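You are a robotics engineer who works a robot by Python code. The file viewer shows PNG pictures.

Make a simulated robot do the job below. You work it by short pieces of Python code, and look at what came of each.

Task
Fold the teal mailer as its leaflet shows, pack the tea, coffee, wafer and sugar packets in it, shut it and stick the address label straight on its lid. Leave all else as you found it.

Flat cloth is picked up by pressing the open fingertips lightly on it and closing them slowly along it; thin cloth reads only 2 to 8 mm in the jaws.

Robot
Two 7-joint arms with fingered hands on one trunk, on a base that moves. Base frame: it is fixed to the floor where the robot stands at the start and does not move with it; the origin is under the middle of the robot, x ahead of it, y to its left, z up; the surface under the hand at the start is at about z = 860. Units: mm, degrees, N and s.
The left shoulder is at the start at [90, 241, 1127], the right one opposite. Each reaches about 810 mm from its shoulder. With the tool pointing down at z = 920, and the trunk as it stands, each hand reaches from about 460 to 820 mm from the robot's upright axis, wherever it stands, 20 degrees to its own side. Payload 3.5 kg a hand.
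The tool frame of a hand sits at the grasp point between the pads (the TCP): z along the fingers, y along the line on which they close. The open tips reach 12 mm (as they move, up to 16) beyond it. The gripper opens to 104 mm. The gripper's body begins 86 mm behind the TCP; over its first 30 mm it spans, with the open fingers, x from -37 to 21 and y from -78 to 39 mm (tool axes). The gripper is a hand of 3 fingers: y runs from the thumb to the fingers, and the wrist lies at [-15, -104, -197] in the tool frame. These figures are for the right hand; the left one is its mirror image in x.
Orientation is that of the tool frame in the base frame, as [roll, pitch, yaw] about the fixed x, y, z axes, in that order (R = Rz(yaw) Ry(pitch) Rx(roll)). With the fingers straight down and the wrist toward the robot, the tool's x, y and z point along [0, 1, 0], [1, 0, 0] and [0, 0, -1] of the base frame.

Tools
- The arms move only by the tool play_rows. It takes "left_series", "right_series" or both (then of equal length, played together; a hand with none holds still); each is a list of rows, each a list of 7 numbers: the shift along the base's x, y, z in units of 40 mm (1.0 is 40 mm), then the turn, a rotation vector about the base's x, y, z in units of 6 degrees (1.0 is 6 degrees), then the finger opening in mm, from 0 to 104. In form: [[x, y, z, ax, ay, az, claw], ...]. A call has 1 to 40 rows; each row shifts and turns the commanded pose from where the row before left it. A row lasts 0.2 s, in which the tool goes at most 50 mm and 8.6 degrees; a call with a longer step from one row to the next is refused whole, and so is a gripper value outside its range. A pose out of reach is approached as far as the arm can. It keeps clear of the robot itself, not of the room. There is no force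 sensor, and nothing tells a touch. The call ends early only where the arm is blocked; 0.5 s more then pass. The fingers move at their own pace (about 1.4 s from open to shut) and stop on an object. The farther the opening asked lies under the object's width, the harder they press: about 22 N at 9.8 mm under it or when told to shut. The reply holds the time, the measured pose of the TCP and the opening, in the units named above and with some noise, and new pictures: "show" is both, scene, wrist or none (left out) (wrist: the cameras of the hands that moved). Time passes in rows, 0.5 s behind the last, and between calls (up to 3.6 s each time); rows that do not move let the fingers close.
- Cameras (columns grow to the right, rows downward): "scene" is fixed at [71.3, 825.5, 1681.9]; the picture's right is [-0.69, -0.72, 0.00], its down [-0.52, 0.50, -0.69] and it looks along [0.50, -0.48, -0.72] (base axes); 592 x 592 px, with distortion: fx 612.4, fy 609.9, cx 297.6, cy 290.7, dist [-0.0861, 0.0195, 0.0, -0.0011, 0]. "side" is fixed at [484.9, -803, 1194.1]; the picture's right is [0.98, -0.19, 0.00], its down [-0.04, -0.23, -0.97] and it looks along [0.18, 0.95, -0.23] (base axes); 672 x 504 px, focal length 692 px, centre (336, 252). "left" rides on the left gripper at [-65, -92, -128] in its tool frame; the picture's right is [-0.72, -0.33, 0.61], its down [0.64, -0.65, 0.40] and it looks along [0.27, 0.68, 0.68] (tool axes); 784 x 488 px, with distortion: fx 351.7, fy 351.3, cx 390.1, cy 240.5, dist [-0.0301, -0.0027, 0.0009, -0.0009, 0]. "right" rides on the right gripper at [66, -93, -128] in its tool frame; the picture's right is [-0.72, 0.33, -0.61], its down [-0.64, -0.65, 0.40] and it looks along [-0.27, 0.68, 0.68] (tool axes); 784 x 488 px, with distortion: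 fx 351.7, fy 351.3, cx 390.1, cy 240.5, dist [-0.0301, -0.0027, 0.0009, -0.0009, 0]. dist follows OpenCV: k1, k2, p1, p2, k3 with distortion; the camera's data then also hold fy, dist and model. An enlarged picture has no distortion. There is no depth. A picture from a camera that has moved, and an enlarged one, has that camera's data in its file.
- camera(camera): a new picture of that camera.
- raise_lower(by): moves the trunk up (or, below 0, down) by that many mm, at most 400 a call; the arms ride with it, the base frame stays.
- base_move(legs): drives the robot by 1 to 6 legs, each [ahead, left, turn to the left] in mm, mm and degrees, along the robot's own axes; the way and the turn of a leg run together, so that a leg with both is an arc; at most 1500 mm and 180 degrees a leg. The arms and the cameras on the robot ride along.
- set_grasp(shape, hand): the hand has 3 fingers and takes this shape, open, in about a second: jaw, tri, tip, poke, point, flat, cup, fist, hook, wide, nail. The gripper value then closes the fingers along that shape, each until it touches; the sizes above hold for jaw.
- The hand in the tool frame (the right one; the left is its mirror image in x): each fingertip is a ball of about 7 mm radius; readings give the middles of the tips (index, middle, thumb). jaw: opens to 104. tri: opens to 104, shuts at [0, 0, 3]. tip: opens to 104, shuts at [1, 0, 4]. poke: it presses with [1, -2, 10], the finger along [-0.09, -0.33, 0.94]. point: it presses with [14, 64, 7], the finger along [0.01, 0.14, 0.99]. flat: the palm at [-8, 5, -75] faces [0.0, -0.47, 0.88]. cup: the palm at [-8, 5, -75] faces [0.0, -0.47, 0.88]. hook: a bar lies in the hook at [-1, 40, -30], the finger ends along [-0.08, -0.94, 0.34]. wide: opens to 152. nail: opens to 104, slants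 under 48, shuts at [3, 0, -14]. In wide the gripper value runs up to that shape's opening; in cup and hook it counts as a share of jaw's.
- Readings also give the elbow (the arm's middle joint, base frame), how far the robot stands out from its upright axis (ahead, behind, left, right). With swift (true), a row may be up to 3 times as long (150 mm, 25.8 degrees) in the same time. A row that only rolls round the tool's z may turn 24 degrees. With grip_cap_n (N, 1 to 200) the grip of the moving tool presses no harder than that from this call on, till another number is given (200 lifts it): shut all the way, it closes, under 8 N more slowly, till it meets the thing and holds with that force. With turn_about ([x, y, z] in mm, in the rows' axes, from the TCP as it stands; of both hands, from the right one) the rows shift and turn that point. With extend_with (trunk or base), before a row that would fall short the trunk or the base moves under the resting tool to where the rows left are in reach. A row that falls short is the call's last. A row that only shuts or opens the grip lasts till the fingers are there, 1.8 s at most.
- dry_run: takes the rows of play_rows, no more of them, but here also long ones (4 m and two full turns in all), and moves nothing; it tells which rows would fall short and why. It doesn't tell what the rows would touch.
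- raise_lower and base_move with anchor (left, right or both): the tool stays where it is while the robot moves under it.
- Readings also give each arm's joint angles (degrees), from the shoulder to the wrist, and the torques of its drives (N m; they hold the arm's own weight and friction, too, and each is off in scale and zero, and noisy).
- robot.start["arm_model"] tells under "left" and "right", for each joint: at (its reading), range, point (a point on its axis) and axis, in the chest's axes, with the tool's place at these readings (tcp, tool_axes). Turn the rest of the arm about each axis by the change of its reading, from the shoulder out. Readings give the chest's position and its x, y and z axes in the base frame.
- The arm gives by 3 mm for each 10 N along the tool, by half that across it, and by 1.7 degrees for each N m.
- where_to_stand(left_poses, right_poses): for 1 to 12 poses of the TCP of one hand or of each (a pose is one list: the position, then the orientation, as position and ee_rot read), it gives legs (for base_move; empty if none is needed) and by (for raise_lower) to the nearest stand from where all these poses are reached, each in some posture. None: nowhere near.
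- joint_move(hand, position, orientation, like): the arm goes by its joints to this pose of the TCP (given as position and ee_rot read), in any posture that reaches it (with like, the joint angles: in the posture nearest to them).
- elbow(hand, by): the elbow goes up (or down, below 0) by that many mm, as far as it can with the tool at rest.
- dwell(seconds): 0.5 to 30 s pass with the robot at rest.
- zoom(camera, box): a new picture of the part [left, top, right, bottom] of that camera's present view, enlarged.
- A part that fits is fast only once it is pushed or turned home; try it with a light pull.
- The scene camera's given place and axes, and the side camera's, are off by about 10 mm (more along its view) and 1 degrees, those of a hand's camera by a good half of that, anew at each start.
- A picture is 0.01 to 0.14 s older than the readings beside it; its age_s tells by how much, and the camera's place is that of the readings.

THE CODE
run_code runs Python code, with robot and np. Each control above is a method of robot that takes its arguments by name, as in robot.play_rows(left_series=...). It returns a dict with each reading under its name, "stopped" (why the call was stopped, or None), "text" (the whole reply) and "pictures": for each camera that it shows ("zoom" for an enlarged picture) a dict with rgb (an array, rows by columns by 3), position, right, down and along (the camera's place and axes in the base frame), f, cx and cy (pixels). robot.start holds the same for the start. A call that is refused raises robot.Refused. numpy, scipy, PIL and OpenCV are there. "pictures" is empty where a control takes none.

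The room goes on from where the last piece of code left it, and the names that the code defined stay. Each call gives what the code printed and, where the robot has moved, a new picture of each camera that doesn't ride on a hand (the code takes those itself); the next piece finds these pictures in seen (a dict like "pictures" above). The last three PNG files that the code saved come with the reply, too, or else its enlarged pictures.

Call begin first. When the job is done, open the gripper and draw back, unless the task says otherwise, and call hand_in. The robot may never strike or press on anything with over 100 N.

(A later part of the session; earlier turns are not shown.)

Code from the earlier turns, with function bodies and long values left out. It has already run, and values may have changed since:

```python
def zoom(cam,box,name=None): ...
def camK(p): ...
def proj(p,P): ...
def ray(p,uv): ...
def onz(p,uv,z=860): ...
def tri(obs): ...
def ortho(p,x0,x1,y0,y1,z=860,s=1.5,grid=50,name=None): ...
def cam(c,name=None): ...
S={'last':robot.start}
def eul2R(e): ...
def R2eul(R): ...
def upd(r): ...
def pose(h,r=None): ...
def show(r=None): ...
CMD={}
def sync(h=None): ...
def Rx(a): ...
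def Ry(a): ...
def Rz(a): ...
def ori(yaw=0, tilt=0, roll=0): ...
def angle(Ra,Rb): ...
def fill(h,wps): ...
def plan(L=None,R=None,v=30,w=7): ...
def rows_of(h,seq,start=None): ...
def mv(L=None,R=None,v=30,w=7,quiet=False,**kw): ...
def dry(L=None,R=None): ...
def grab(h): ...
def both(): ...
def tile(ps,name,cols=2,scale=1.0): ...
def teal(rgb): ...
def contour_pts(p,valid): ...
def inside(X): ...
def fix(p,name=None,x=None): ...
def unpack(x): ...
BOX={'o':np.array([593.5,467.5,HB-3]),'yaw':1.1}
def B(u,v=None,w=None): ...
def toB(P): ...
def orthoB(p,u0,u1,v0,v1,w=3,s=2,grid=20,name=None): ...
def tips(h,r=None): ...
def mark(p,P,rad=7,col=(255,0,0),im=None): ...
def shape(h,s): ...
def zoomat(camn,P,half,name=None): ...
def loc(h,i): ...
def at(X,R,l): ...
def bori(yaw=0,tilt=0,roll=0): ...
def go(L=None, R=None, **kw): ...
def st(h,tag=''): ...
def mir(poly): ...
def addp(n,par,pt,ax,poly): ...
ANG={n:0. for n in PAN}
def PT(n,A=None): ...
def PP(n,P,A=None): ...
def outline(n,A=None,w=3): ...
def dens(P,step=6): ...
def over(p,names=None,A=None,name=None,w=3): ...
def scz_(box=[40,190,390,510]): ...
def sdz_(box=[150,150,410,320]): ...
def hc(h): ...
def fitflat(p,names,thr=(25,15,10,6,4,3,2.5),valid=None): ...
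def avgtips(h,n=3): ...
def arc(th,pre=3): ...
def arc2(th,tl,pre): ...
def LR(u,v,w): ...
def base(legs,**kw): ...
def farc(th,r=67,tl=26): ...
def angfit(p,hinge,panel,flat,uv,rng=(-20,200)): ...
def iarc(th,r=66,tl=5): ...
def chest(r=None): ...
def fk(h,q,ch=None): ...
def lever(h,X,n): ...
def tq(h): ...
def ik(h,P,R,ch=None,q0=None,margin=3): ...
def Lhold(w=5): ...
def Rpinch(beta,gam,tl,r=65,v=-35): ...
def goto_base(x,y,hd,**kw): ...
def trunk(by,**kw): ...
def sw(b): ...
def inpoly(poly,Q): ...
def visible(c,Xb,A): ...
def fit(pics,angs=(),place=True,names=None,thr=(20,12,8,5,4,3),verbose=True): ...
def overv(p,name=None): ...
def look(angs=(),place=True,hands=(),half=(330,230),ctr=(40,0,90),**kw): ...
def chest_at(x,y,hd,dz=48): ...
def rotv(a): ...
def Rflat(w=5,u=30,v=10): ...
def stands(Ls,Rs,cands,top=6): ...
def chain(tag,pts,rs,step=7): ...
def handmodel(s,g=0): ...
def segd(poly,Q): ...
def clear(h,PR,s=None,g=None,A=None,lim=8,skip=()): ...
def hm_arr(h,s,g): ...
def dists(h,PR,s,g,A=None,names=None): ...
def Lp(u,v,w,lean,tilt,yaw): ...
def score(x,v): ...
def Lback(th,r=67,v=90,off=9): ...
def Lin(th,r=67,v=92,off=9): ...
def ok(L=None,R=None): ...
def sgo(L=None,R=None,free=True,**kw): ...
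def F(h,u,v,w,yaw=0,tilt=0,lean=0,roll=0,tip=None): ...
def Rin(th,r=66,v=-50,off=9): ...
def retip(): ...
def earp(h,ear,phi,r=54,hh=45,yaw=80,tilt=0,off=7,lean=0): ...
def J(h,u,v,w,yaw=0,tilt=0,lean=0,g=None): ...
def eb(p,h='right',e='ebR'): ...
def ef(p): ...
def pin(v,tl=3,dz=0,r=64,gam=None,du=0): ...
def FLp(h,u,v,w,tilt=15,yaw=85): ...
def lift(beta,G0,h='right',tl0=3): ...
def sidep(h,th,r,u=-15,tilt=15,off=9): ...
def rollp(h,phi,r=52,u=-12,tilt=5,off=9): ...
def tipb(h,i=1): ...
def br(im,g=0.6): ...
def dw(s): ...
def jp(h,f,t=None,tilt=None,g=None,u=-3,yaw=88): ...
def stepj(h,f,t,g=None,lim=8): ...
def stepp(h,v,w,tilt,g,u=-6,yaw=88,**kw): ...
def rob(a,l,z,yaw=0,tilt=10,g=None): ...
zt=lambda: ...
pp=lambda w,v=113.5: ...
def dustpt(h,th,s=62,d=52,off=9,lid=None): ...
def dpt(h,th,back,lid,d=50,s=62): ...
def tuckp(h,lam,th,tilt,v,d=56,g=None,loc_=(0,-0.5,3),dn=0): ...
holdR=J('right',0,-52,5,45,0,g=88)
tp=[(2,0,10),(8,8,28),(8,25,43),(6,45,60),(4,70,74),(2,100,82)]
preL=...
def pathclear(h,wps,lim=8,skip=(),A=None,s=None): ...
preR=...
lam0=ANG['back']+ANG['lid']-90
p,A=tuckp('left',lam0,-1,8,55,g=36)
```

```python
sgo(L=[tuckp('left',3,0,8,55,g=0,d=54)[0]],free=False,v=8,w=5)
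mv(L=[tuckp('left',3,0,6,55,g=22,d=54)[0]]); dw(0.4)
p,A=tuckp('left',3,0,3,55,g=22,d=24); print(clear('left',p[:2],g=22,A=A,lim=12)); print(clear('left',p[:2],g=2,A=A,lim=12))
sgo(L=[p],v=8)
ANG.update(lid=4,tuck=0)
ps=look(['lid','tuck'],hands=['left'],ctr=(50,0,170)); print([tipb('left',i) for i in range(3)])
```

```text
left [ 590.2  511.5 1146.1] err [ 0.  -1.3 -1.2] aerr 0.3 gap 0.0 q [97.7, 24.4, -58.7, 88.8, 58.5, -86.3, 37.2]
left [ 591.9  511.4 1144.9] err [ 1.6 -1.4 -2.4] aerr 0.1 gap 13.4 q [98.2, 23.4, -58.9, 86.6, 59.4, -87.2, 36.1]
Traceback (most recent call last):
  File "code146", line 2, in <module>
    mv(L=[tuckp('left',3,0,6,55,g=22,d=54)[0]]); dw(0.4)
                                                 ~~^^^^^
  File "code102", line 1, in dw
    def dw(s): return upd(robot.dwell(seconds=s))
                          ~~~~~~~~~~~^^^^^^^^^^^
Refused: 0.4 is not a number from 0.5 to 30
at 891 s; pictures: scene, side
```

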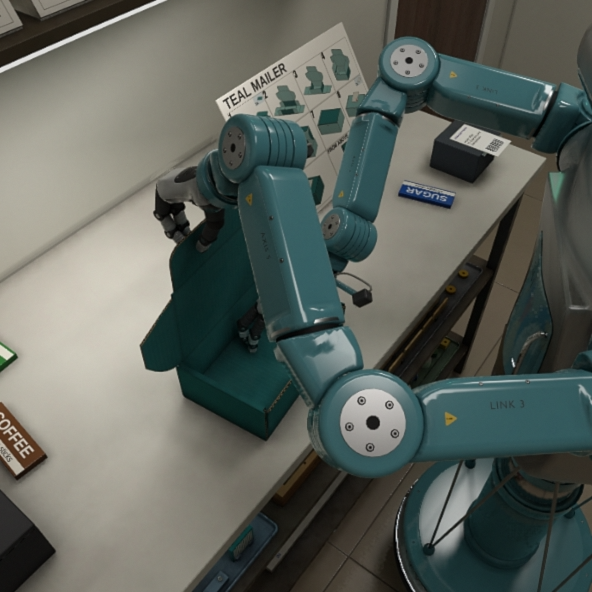

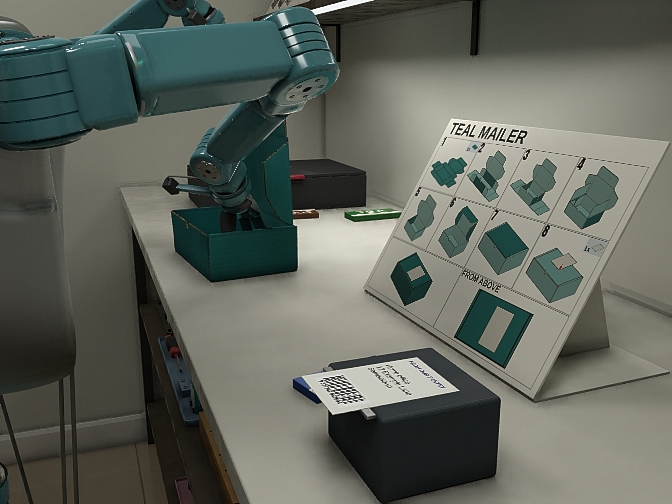

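```python
def dw(s): return upd(robot.dwell(seconds=max(s,0.5)))
ANG.update(lid=4,tuck=0)
ps=look(['lid','tuck','back'],hands=['left','right'],ctr=(50,0,140))
lam0=ANG['back']+ANG['lid']-90
p,A=tuckp('left',lam0,ANG['tuck'],3,55,g=22,d=24); print(clear('left',p[:2],g=22,A=A,lim=12)); print(clear('left',p[:2],g=2,A=A,lim=12))
print([tipb('left',i) for i in range(3)], toB(p[0]))
```

```text
fit [542.3 441.8  14.5] {'lid': 8.7, 'tuck': -5.9, 'back': 87.9} inl 811/1766 rms 1.19
idx-tuck:7 Mtip-tuck:8 Ttip-tuck:8 Itip-tuck:9
Ttip-tuck:-2 Mtip-tuck:-2 idx-tuck:-1 Itip-tuck:-1 thumb-tuck:4 mid-tuck:4
[array([ 77. ,  50.4, 280.9]), array([ 77.5,  64.1, 281.7]), array([ 50.4,  55.9, 278.9])] [ 62.3  55.  255.5]
at 891 s; pictures: a.png
```

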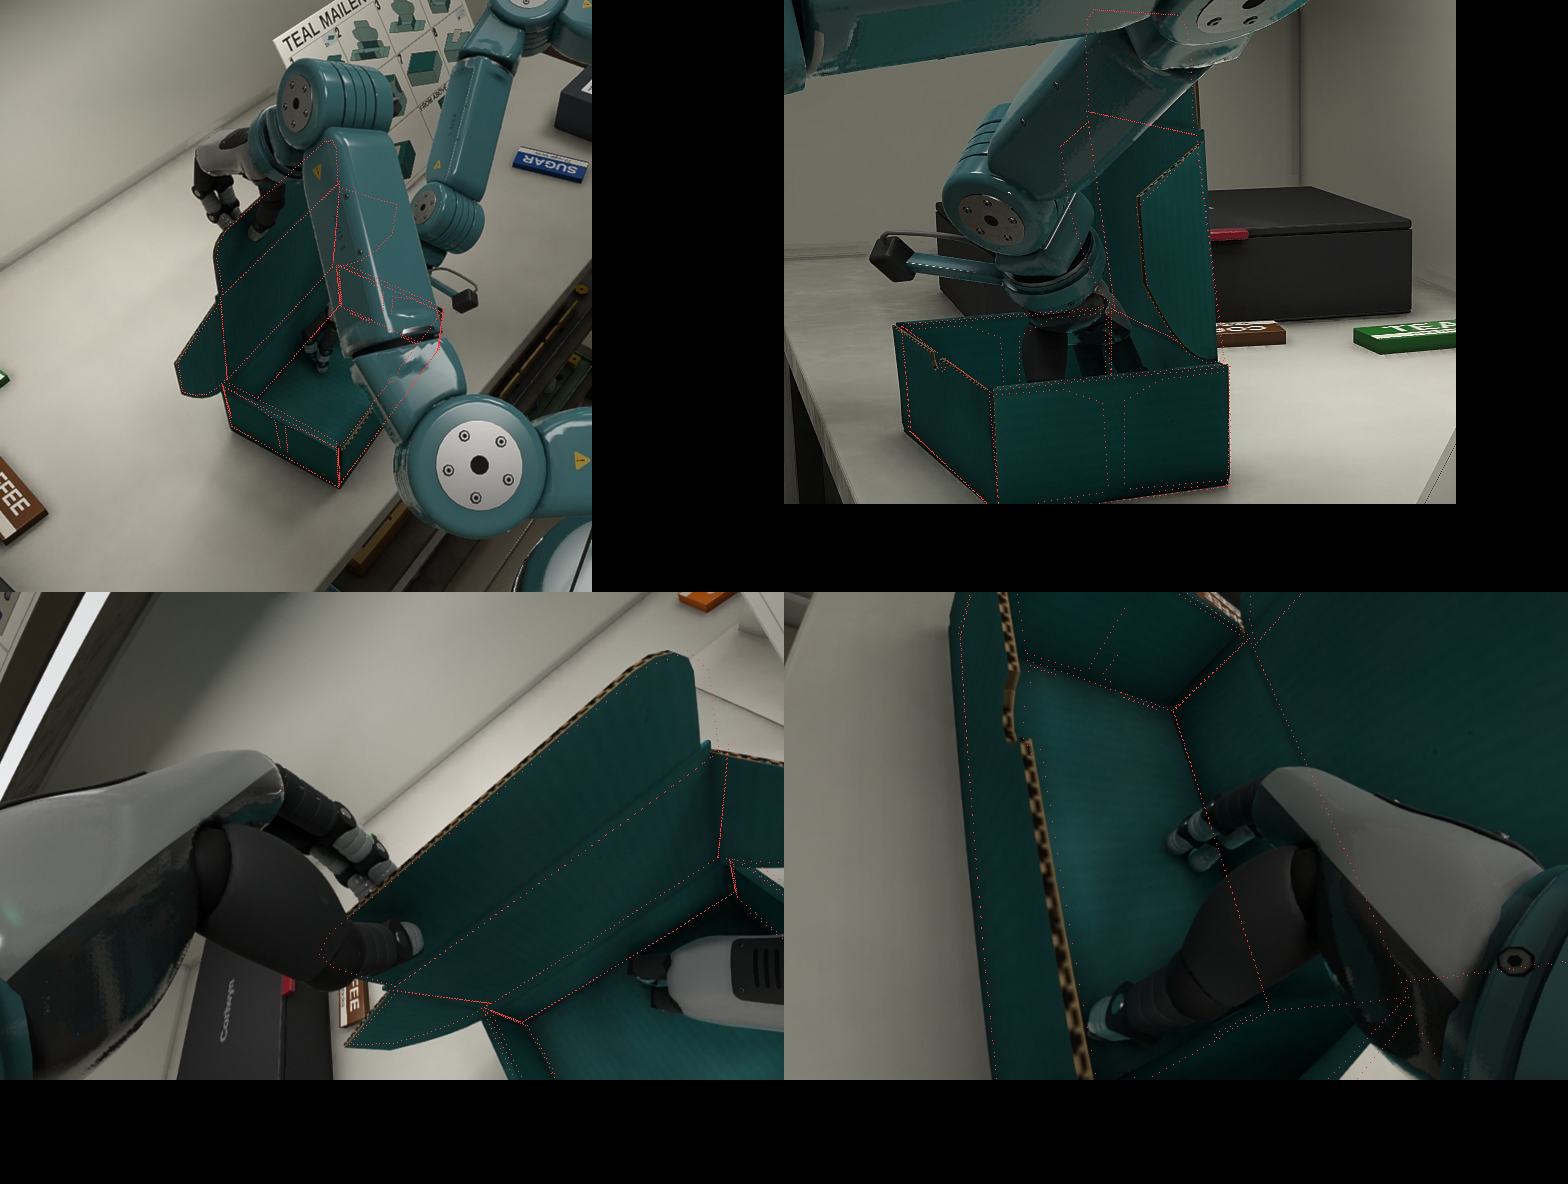

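```python
ANG.update(back=88.5,lid=6,tuck=0)
p,A=tuckp('left',4.5,0,4,55,g=22,d=24)
sgo(L=[p],v=8); mv(L=[(p[0],p[1],0)]); dw(0.5)
sgo(L=[tuckp('left',*a,55,g=0,d=24)[0] for a in [(4.5,2,18),(4.5,12,32),(4.5,25,46)]],free=False,v=6,w=4)
ANG.update(tuck=22)
ps=look(['lid','tuck'],hands=['left','right'],ctr=(50,0,170),place=False); print([tipb('left',i) for i in range(3)])
```

```text
left [ 592.6  511.1 1117.6] err [ 0.8 -0.3  0.6] aerr 0.2 gap 19.3 q [95.7, 23.5, -59.5, 86.4, 59.8, -86.2, 34.7]
left [ 592.8  510.7 1117.5] err [ 1.  -0.7  0.5] aerr 0.2 gap 0.2 q [95.7, 23.5, -59.5, 86.4, 59.8, -86.2, 34.8]
left [ 579.6  508.4 1114.2] err [-0.5  0.   0.9] aerr 0.6 gap 0.2 q [70.9, 40.0, -57.1, 121.3, 12.4, -59.8, 58.4]
fit [542.3 441.8  14.5] {'lid': 7.8, 'tuck': 26.6} inl 660/1533 rms 1.24
[array([ 60.7,  49.5, 253.2]), array([ 58.9,  66.2, 255.9]), array([ 49.6,  54.6, 246.3])]
at 897 s; pictures: scene, side, a.png
```

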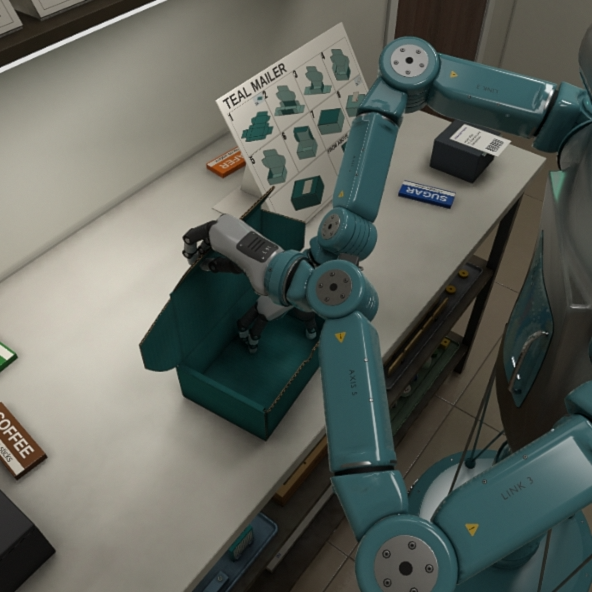

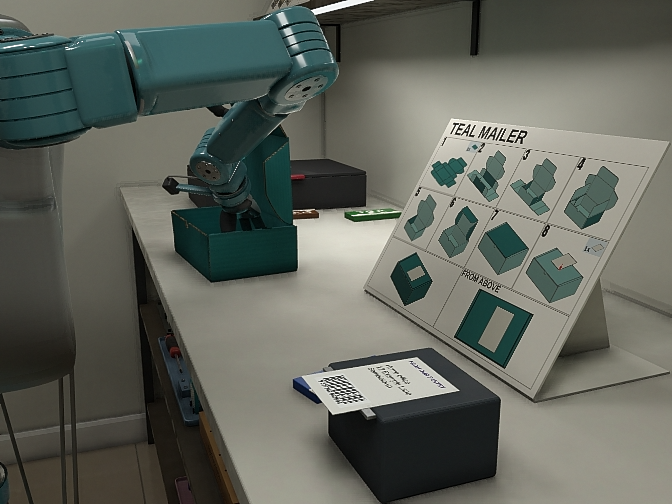

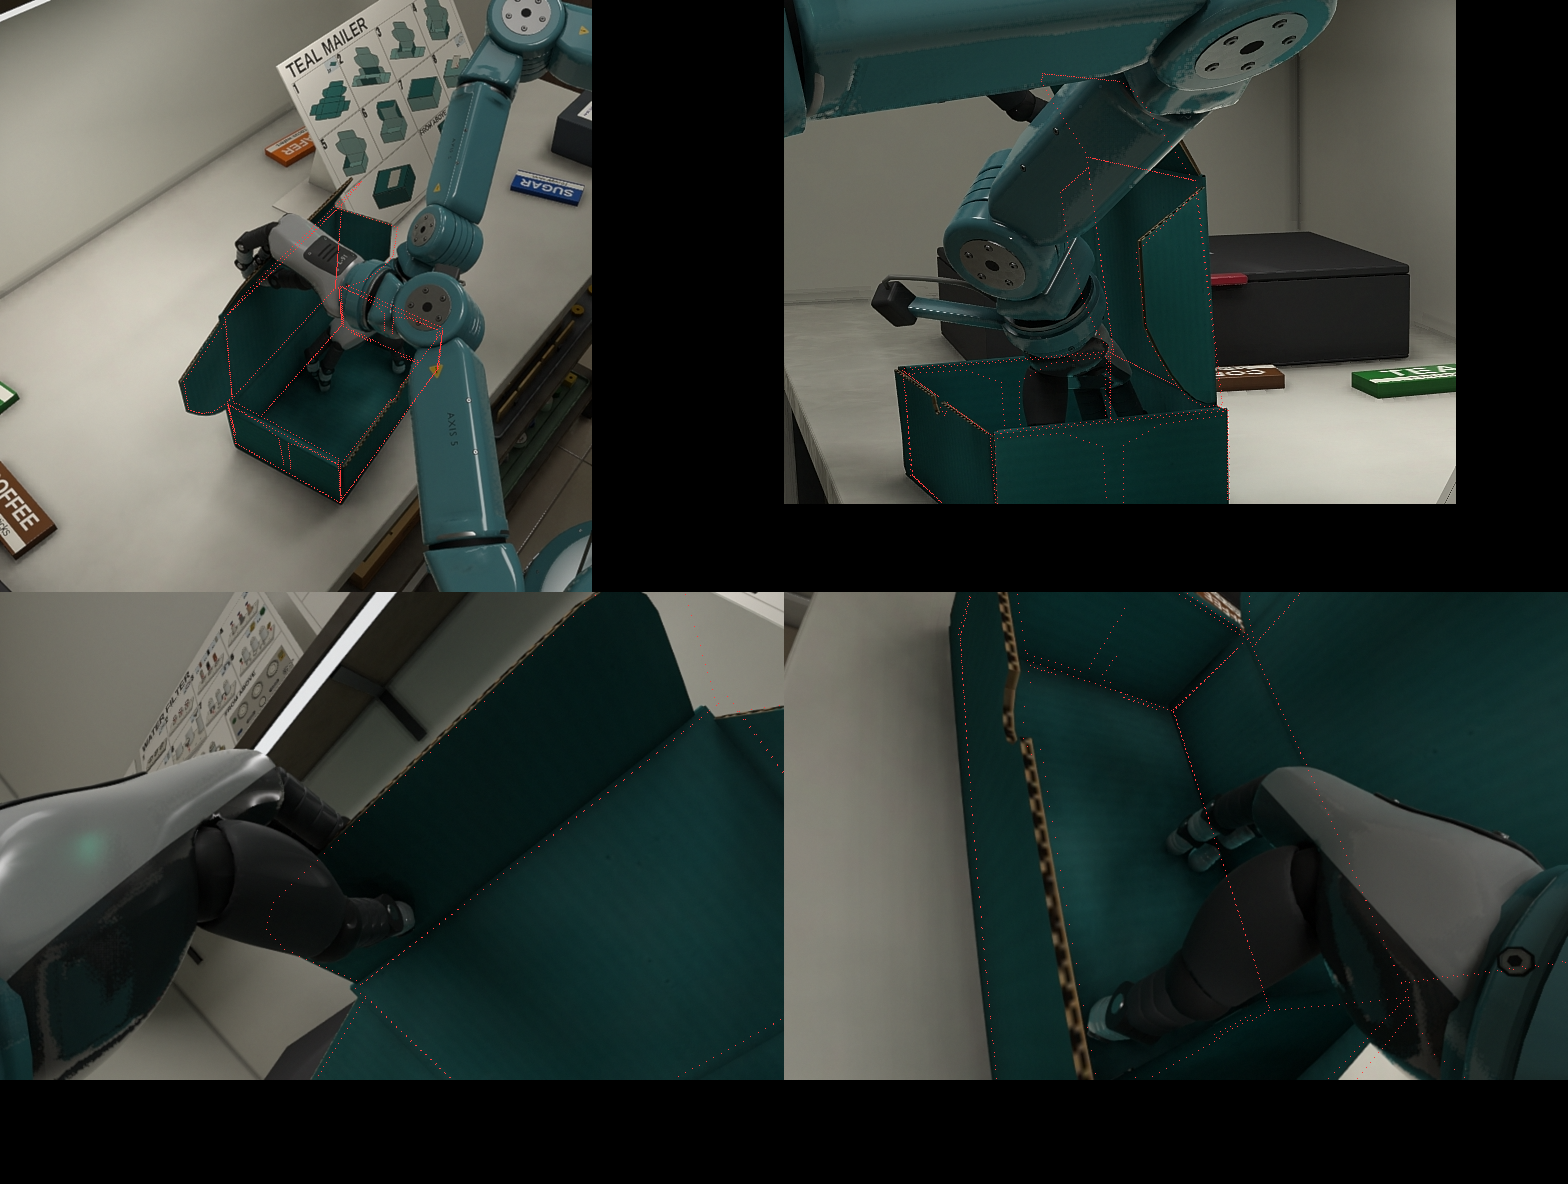

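```python
sgo(L=[tuckp('left',*a,55,g=0,d=24)[0] for a in [(4.5,42,62),(4.5,58,78)]],free=False,v=6,w=4); dw(1)
ANG.update(tuck=58)
ps=look(['lid','tuck'],hands=['left'],ctr=(50,0,170),place=False)
sgo(L=[tuckp('left',4.5,42,52,55,g=0,d=24)[0]],free=False,v=6,w=5)
mv(L=[tuckp('left',4.5,40,48,55,g=20,d=24)[0]]); dw(0.5)
mv(L=[tuckp('left',4.5,38,46,55,g=20,d=53)[0]],v=8)
ANG.update(tuck=38)
ps=look(['lid','tuck'],hands=['left','right'],ctr=(50,0,170),place=False); print([tipb('left',i) for i in range(3)])
```

```text
left [ 568.8  504.9 1102.1] err [-1.2 -0.8 -0.1] aerr 0.6 gap 0.2 q [39.3, 33.4, -44.7, 118.0, -53.9, -33.6, 87.7]
fit [542.3 441.8  14.5] {'lid': 7.0, 'tuck': 51.7} inl 579/1302 rms 1.21
left [ 573.7  506.9 1109.5] err [-0.8 -0.   0.7] aerr 0.2 gap 0.2 q [65.6, 41.1, -56.6, 123.9, 1.1, -55.9, 63.1]
left [ 575.3  506.  1111.1] err [ 0.1 -1.1  1.6] aerr 0.3 gap 0.2 q [69.0, 40.9, -57.1, 123.0, 8.4, -58.5, 60.5]
left [ 556.9  501.1 1132.9] err [-0.  -1.3  1.4] aerr 0.4 gap 18.6 q [72.7, 42.5, -55.6, 126.8, 15.7, -63.7, 58.7]
fit [542.3 441.8  14.5] {'lid': 7.1, 'tuck': 39.2} inl 672/1559 rms 1.23
[array([ 43.9,  48. , 281.1]), array([ 44.3,  64.4, 281.9]), array([ 18.2,  54.9, 257.1])]
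at 904 s; pictures: scene, side, a.png
```

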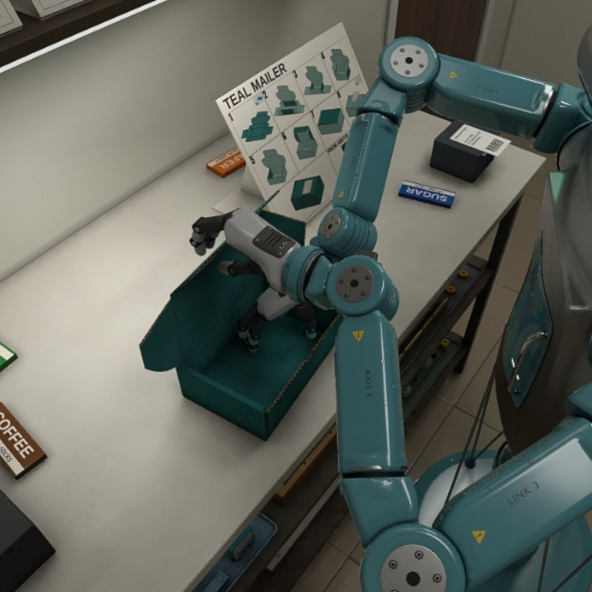

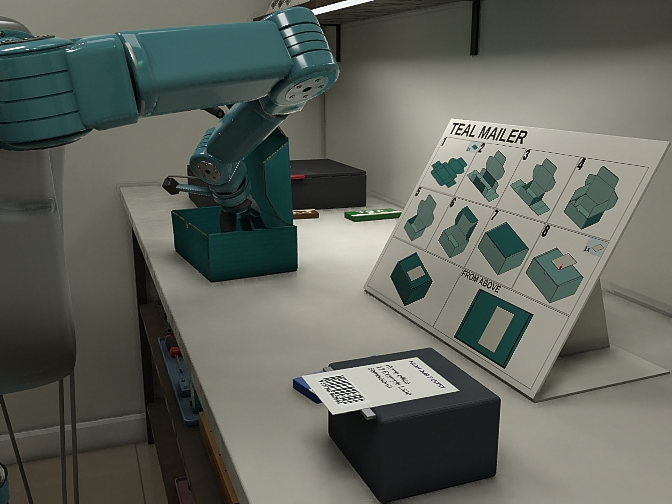

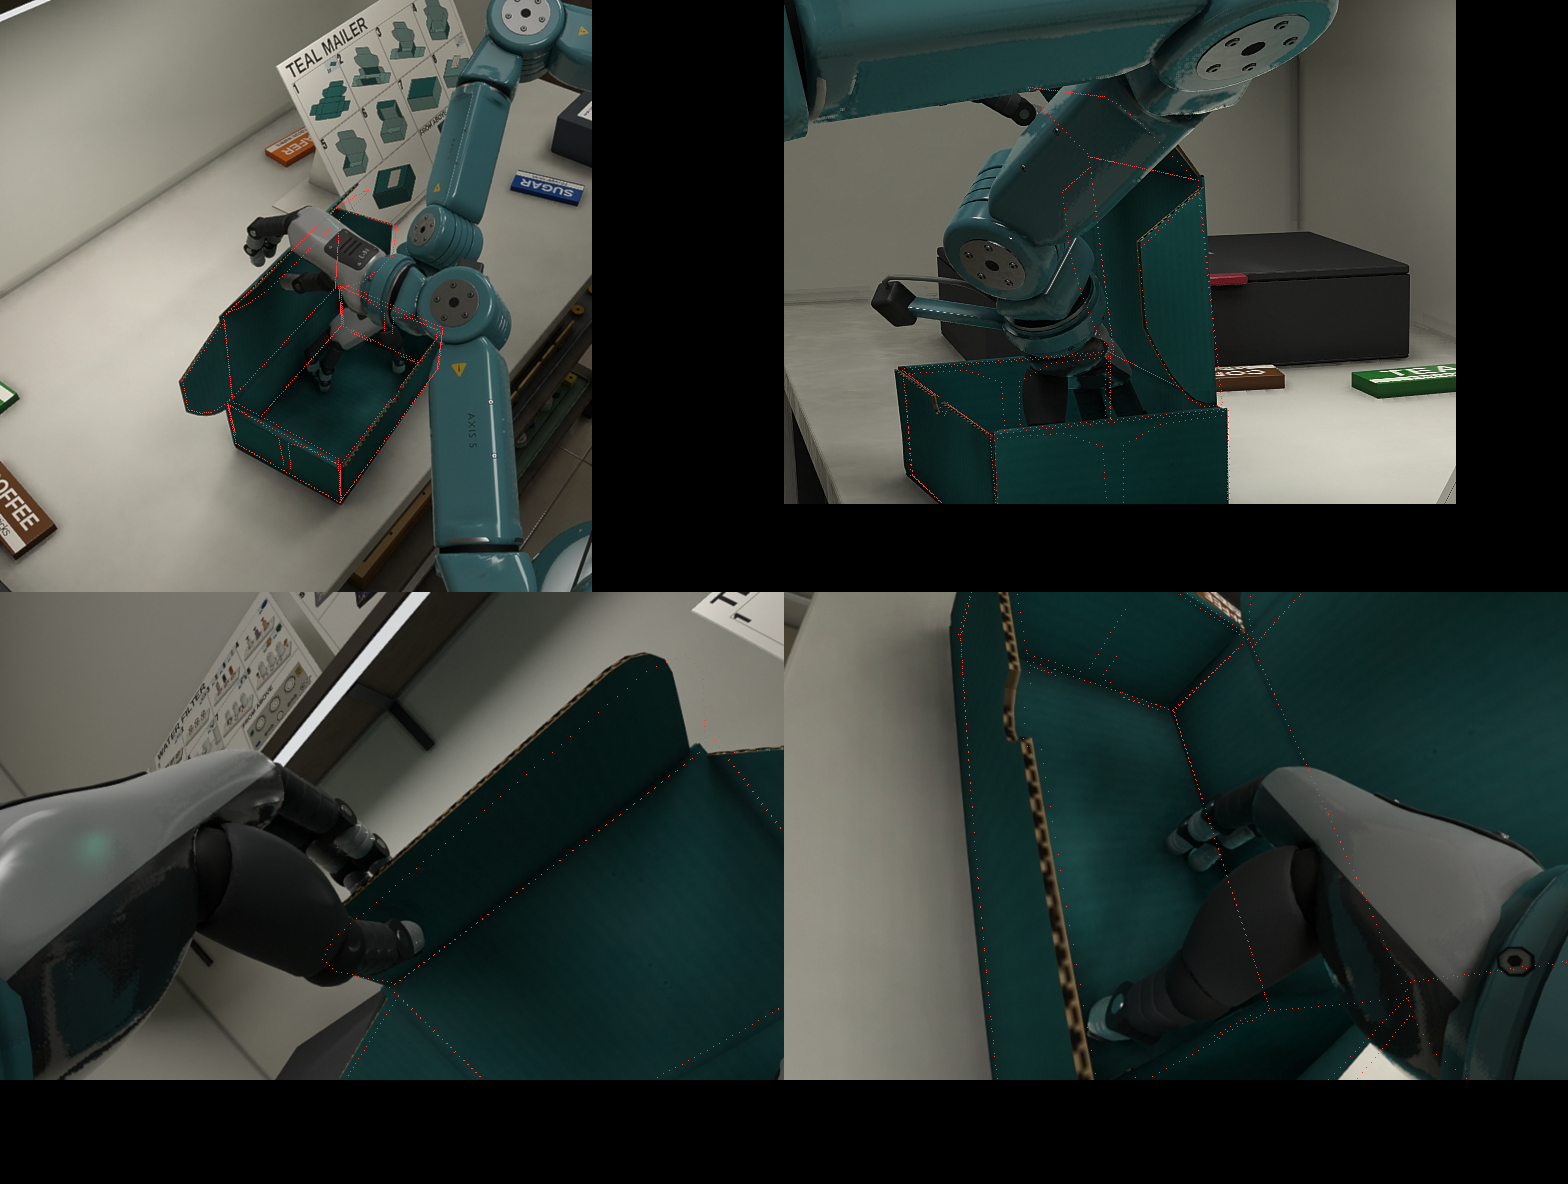

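```python
mv(L=[tuckp('left',4.5,36,46,55,g=0,d=53)[0]]); dw(0.5)
sgo(L=[tuckp('left',*a,55,g=0,d=53)[0] for a in [(4.5,50,58),(4,65,68),(3.5,80,76),(3,92,80),(2.5,102,84)]],free=False,v=6,w=4); dw(1.5)
ANG.update(tuck=98,lid=5)
ps=look(['lid','tuck'],hands=['left','right'],ctr=(50,0,170),place=False); print([tipb('left',i) for i in range(3)])
```

```text
left [ 557.4  502.6 1133.8] err [-0.9 -0.1  1. ] aerr 0.4 gap 1.6 q [73.0, 42.2, -55.5, 126.4, 15.9, -63.7, 58.5]
left [ 543.6  497.5 1083.2] err [-2.2 -2.   5.3] aerr 0.8 gap 0.0 q [31.1, 33.6, -43.7, 116.4, -83.0, -33.0, 111.0]
fit [542.3 441.8  14.5] {'lid': 4.6, 'tuck': 91.6} inl 708/1547 rms 1.35
[array([ 19.9,  47.8, 228. ]), array([ 18.6,  63.2, 228. ]), array([ 18. ,  53.1, 216. ])]
at 910 s; pictures: scene, side, a.png
```

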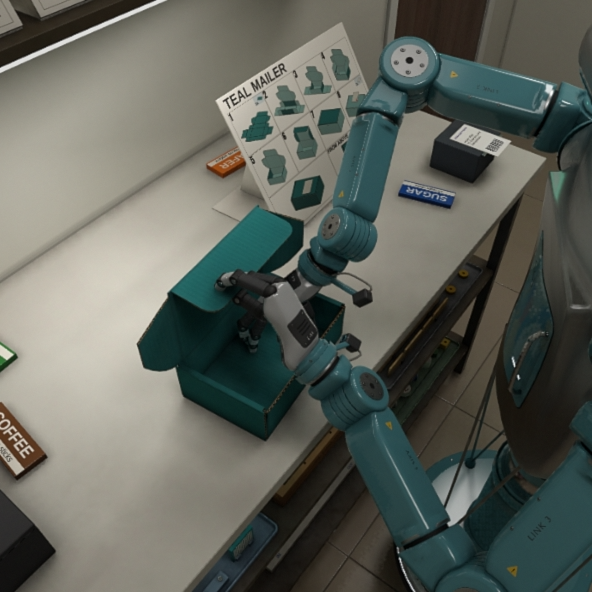

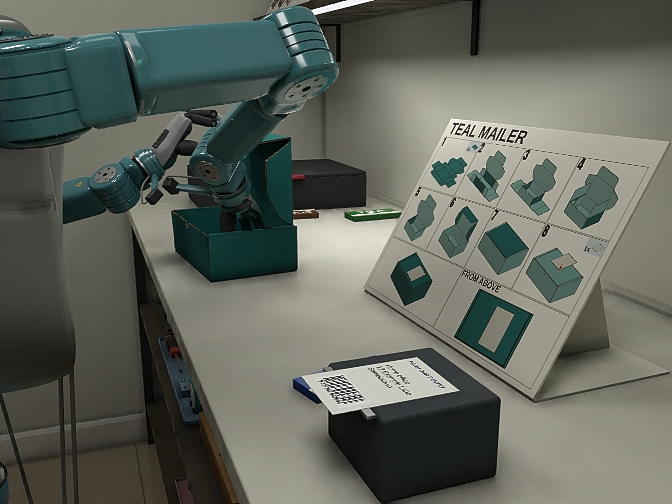

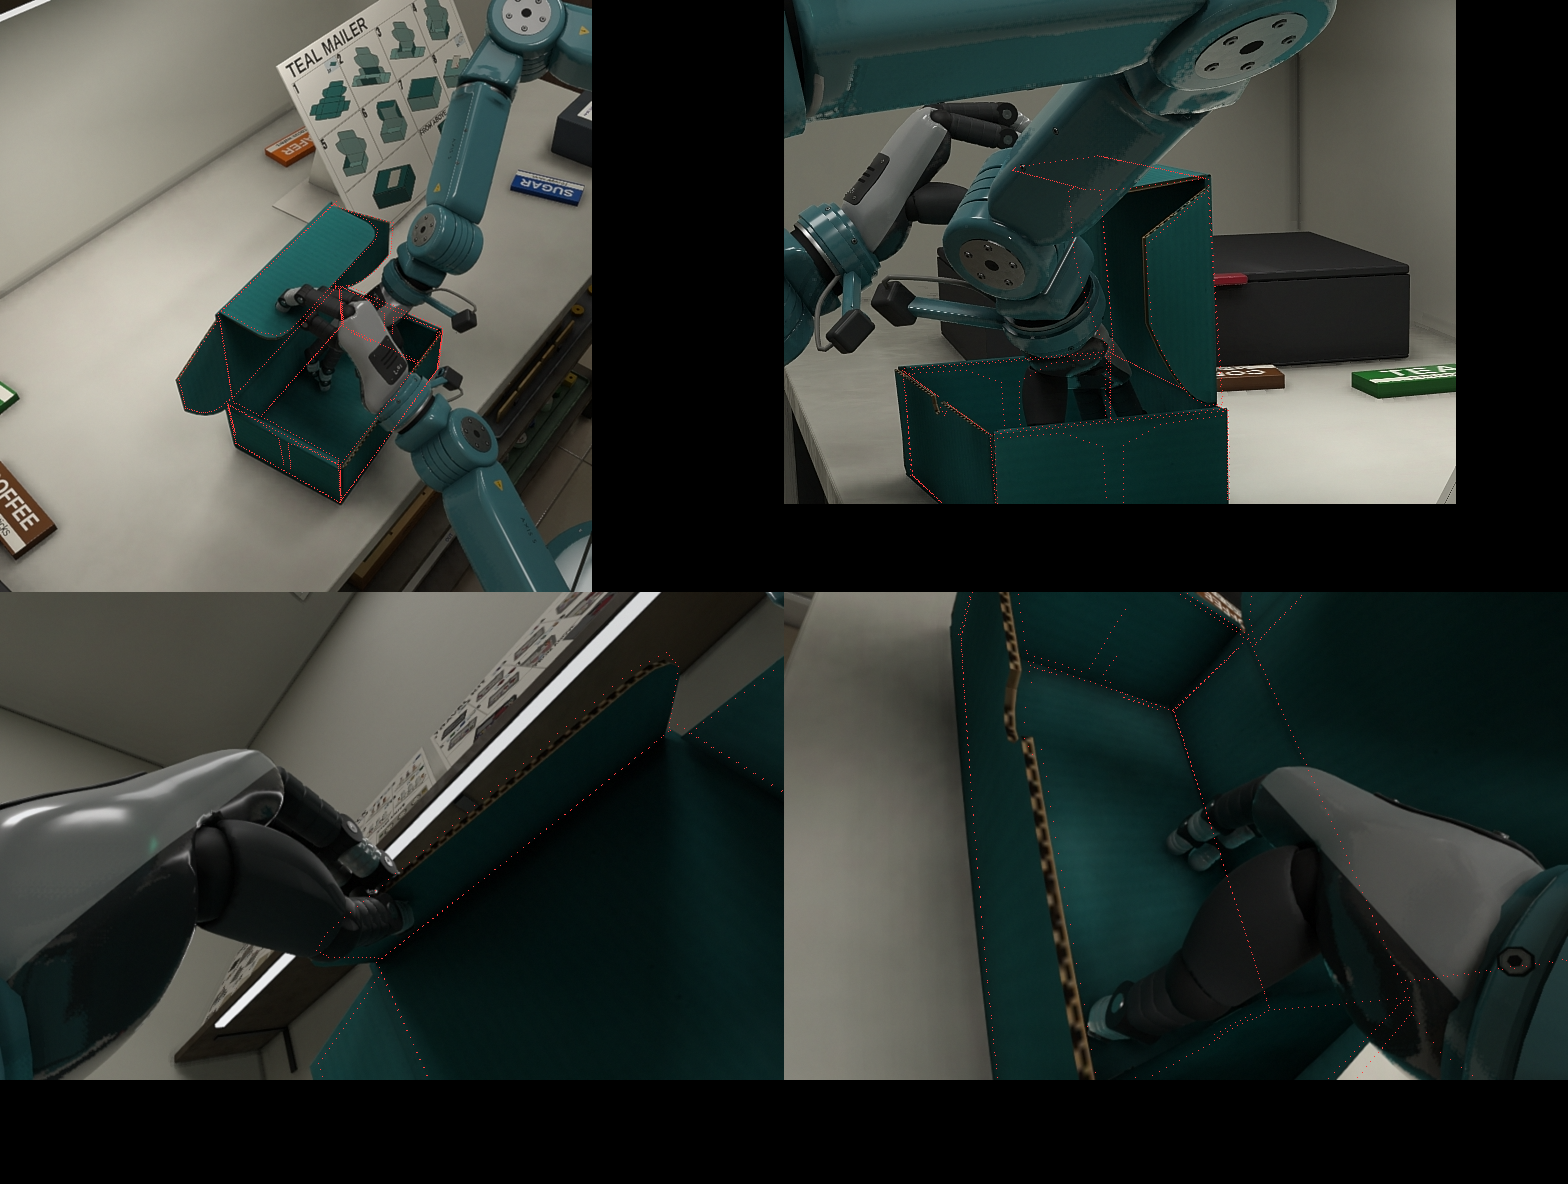

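```python
sgo(L=[tuckp('left',*a,55,g=0,d=53)[0] for a in [(3,85,76),(4,68,66)]],free=False,v=8,w=5)
mv(L=[tuckp('left',4,66,64,55,g=26,d=53)[0]],grip_cap_n=200); dw(0.7)
sgo(L=[tuckp('left',4,64,58,55,g=26,d=95)[0],(B(-50,80,290),bori(-10,30),26)],free=False,v=15)
ANG.update(tuck=64,lid=5)
ps=look(['lid','tuck','dustR'],hands=['left','right'],ctr=(50,0,150))
```

```text
left [ 543.1  497.5 1108.7] err [-0.2 -1.4  0.5] aerr 0.1 gap 0.0 q [47.0, 41.9, -49.1, 129.4, -25.7, -46.4, 71.7]
left [ 543.9  498.7 1111.2] err [-0.1 -0.3  1.2] aerr 0.1 gap 1.0 q [49.5, 42.3, -50.0, 129.8, -21.1, -48.5, 69.5]
left [ 471.9  507.  1152. ] err [-2.   0.2  1. ] aerr 0.5 gap 27.2 q [82.9, 57.4, -49.6, 130.2, 58.3, -64.0, 42.1]
fit [541.1 443.1  14.1] {'lid': 6.3, 'tuck': 59.8, 'dustR': 57.5} inl 833/1824 rms 1.14
at 915 s; pictures: scene, side, a.png
```

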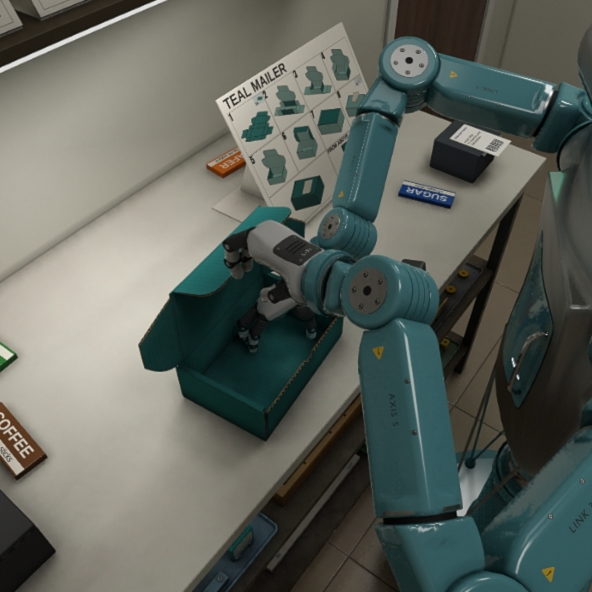

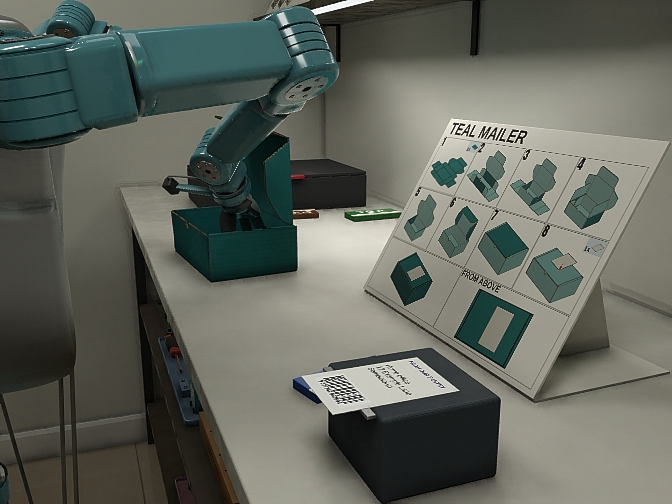

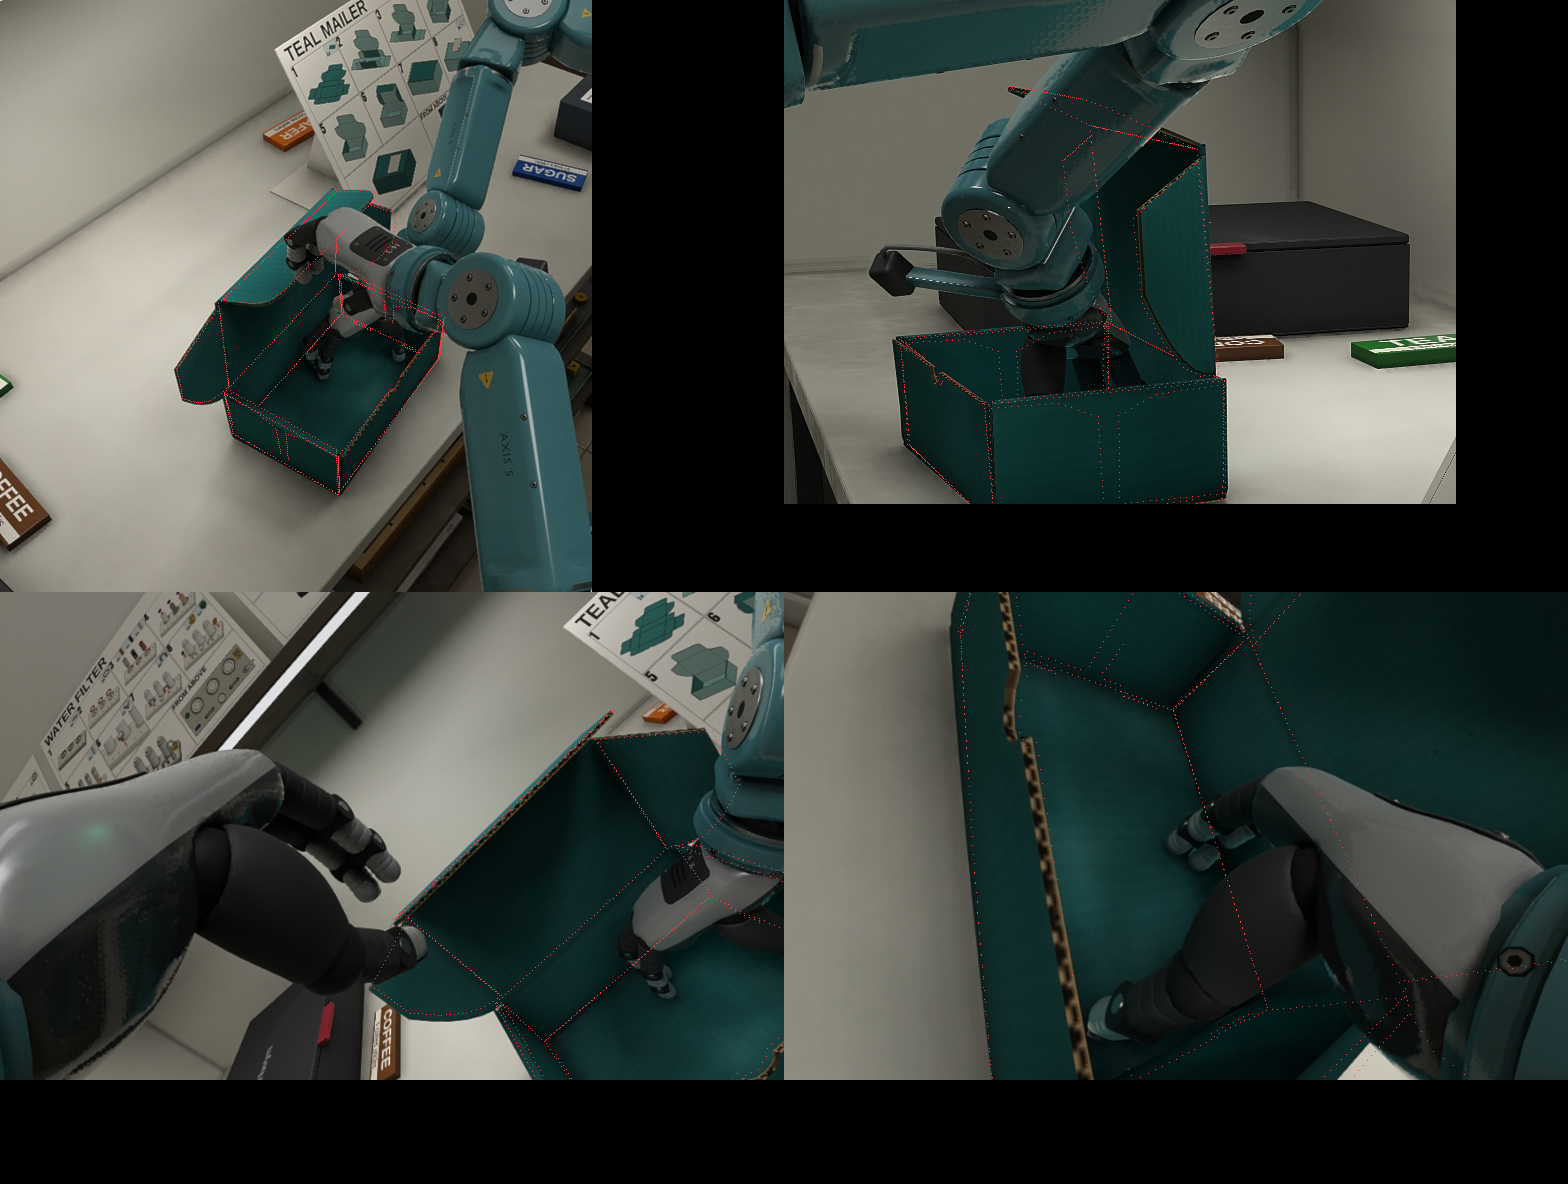

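```python
c0=CMD['right']; mv(R=[(c0['p']+[0,0,18],c0['R'],88)],v=6,quiet=True)
wp=[J('right',-8,-52,80,45,0,g=80),J('right',-40,-60,125,40,0,g=50),(B(-90,-90,160),bori(35,5),40)]
print(pathclear('right',wp,lim=15)); sgo(R=wp,v=25)
sgo(L=[rob(430,250,1060,-25,15,40)],R=[rob(430,-240,1060,15,10,40)],v=30)
base([[0,0,-37]]); show()
```

```text
{}
right [ 473.9  332.5 1020. ] err [-1.7 -1.4 -1. ] aerr 0.4 gap 40.4 q [131.2, 15.0, -111.1, 129.3, 63.5, -69.0, 108.9]
left [ 350.5  547.  1061.1] err [-0.6 -0.2  1.1] aerr 0.2 gap 40.0 q [68.0, 84.9, -47.1, 141.4, 68.5, -56.1, 38.1]
right [ 630.5  144.3 1059.5] err [ 1.2  0.5 -0.5] aerr 0.3 gap 40.2 q [140.7, 76.0, -120.8, 141.9, 65.3, -60.1, 59.1]
base [136.5, 98.1, -2.4] None
left [579.8, 326.9, 1060.6] [164.9, -0.2, 62.6] gap 40.3 jaw q [68.2, 84.7, -47.1, 141.4, 68.6, -56.3, 38.1] elb [285.2, 629.8, 1172.5]
right [561.8, -162.7, 1058.9] [170.2, 0.2, 102.6] gap 40.2 jaw q [140.7, 75.9, -120.8, 141.9, 65.3, -60.2, 59.1] elb [273.0, -436.7, 1235.7]
t 931.6 base [136.5, 98.1, -2.4] chest [190.9, 93.6, 1181.8] stopped None
at 932 s; pictures: scene, side
```

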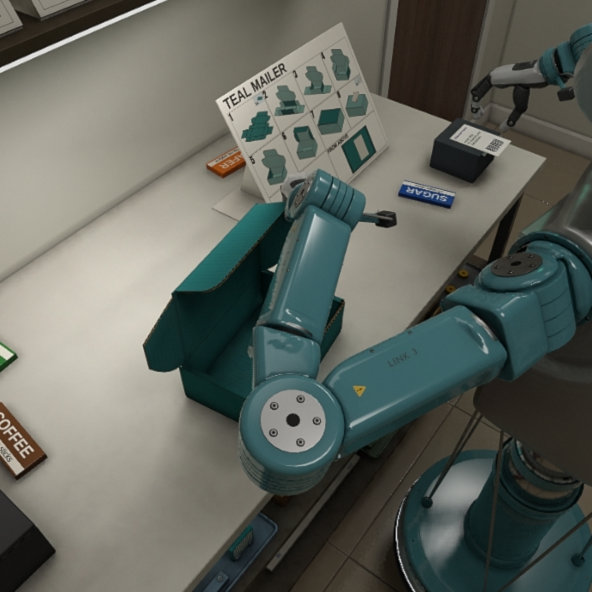

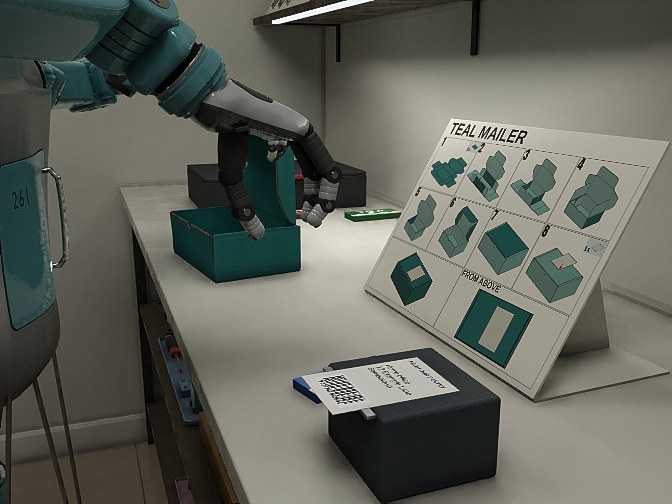

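```python
BOX['yaw']=19
ps=look(['lid','tuck','dustR','back'],hands=['left'],ctr=(50,0,130))
print(toB(pose('left')[0]), clear('left',pose('left'),g=40,lim=25))
```

```text
fit [543.5 438.1  17.8] {'lid': 5.1, 'tuck': 58.7, 'dustR': 49.5, 'back': 88.1} inl 780/1574 rms 1.30
[   0.6 -117.   199.6] mid-dustR:4 Itip-dustR:5 Mtip-dustR:6 palm-tuck:12 idx-dustR:12 mid-tuck:13
at 932 s; pictures: a.png
```

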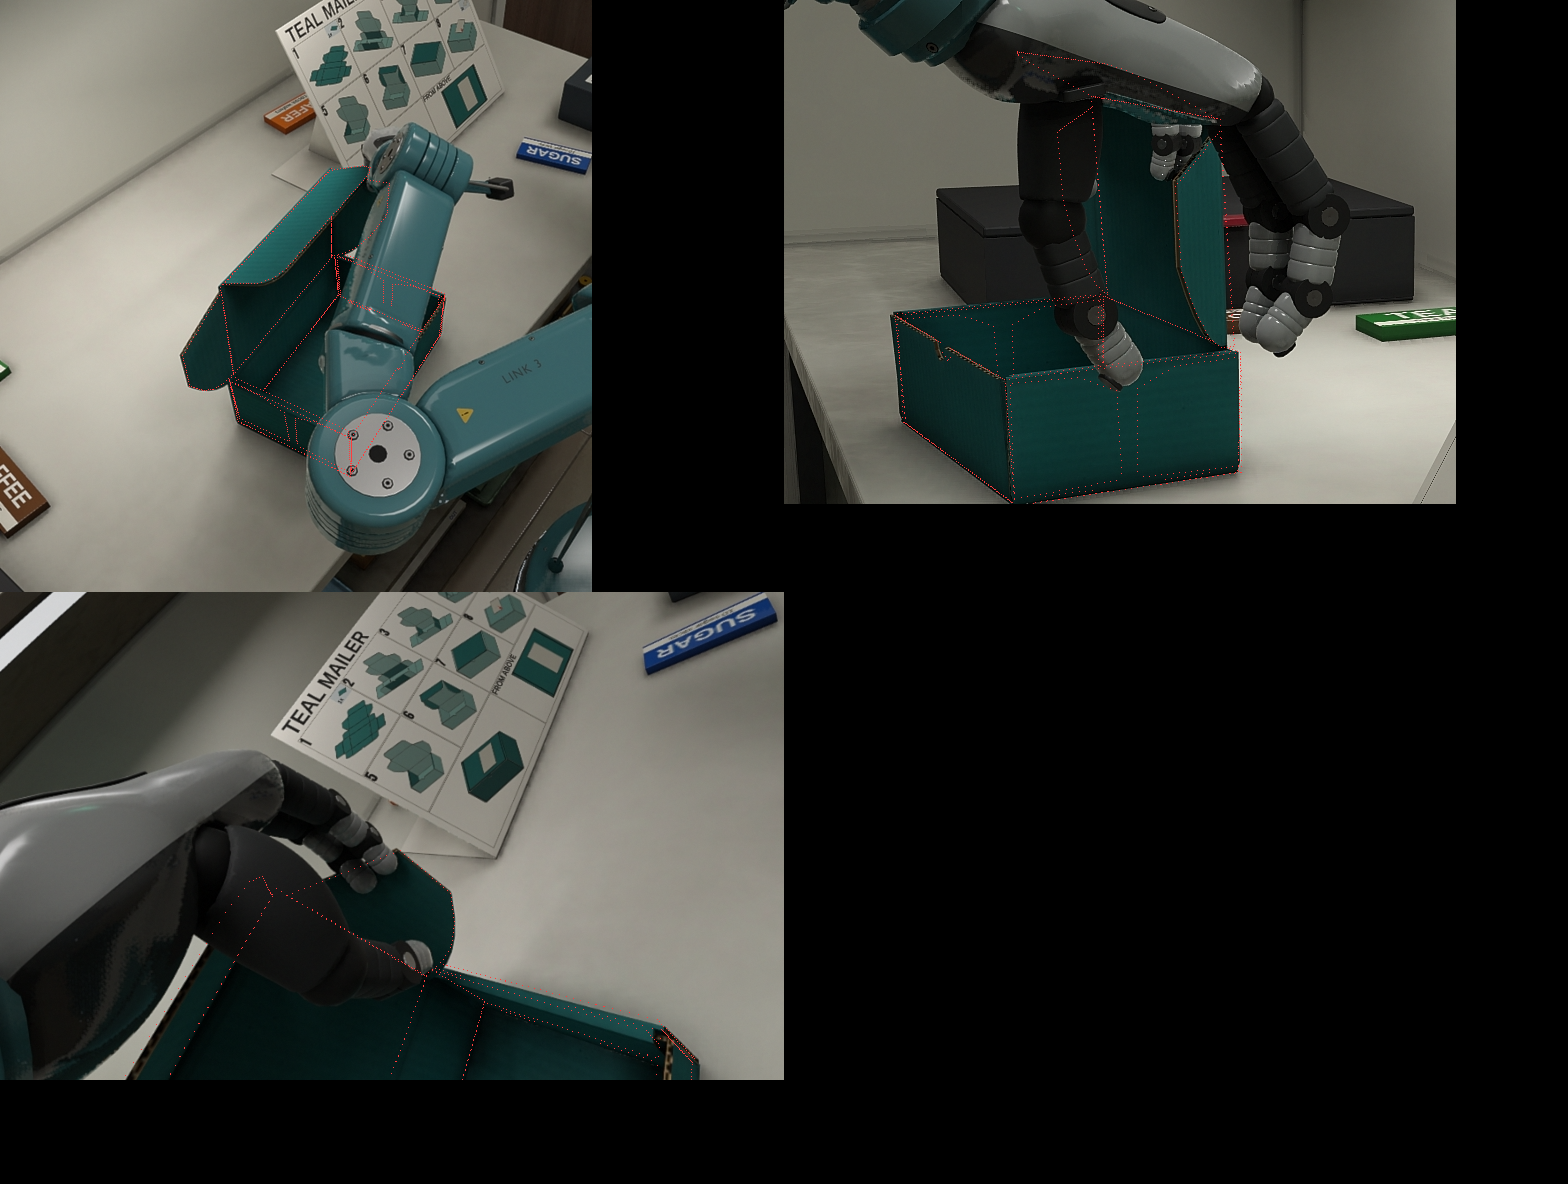

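```python
base([[-165,0,0]]); 
c=B(-486,199,0); print(c)
x,y,hd=S['last']['robot x, y, heading']
base([[0,c[1]-y,0]]); show()
print(toB(pose('left')[0]),toB(pose('right')[0]))
```

```text
base [-25.0, 101.7, -2.8] None
[ 19.9 478.9 861. ]
base [-8.2, 484.4, -2.6] None
left [434.8, 710.2, 1060.8] [165.0, -0.1, 62.4] gap 40.8 jaw q [68.1, 84.7, -47.1, 141.3, 68.6, -56.3, 38.1] elb [140.6, 1012.7, 1172.6]
right [412.7, 219.0, 1059.5] [170.4, 0.1, 102.3] gap 40.2 jaw q [140.7, 75.9, -120.8, 141.9, 65.3, -60.2, 59.1] elb [122.5, -56.4, 1235.4]
t 936.0 base [-8.2, 484.4, -2.6] chest [45.0, 478.2, 1182.7] stopped None
[-20.2 292.3 199.8] [-191.5 -168.6  198.5]
at 936 s; pictures: scene, side
```

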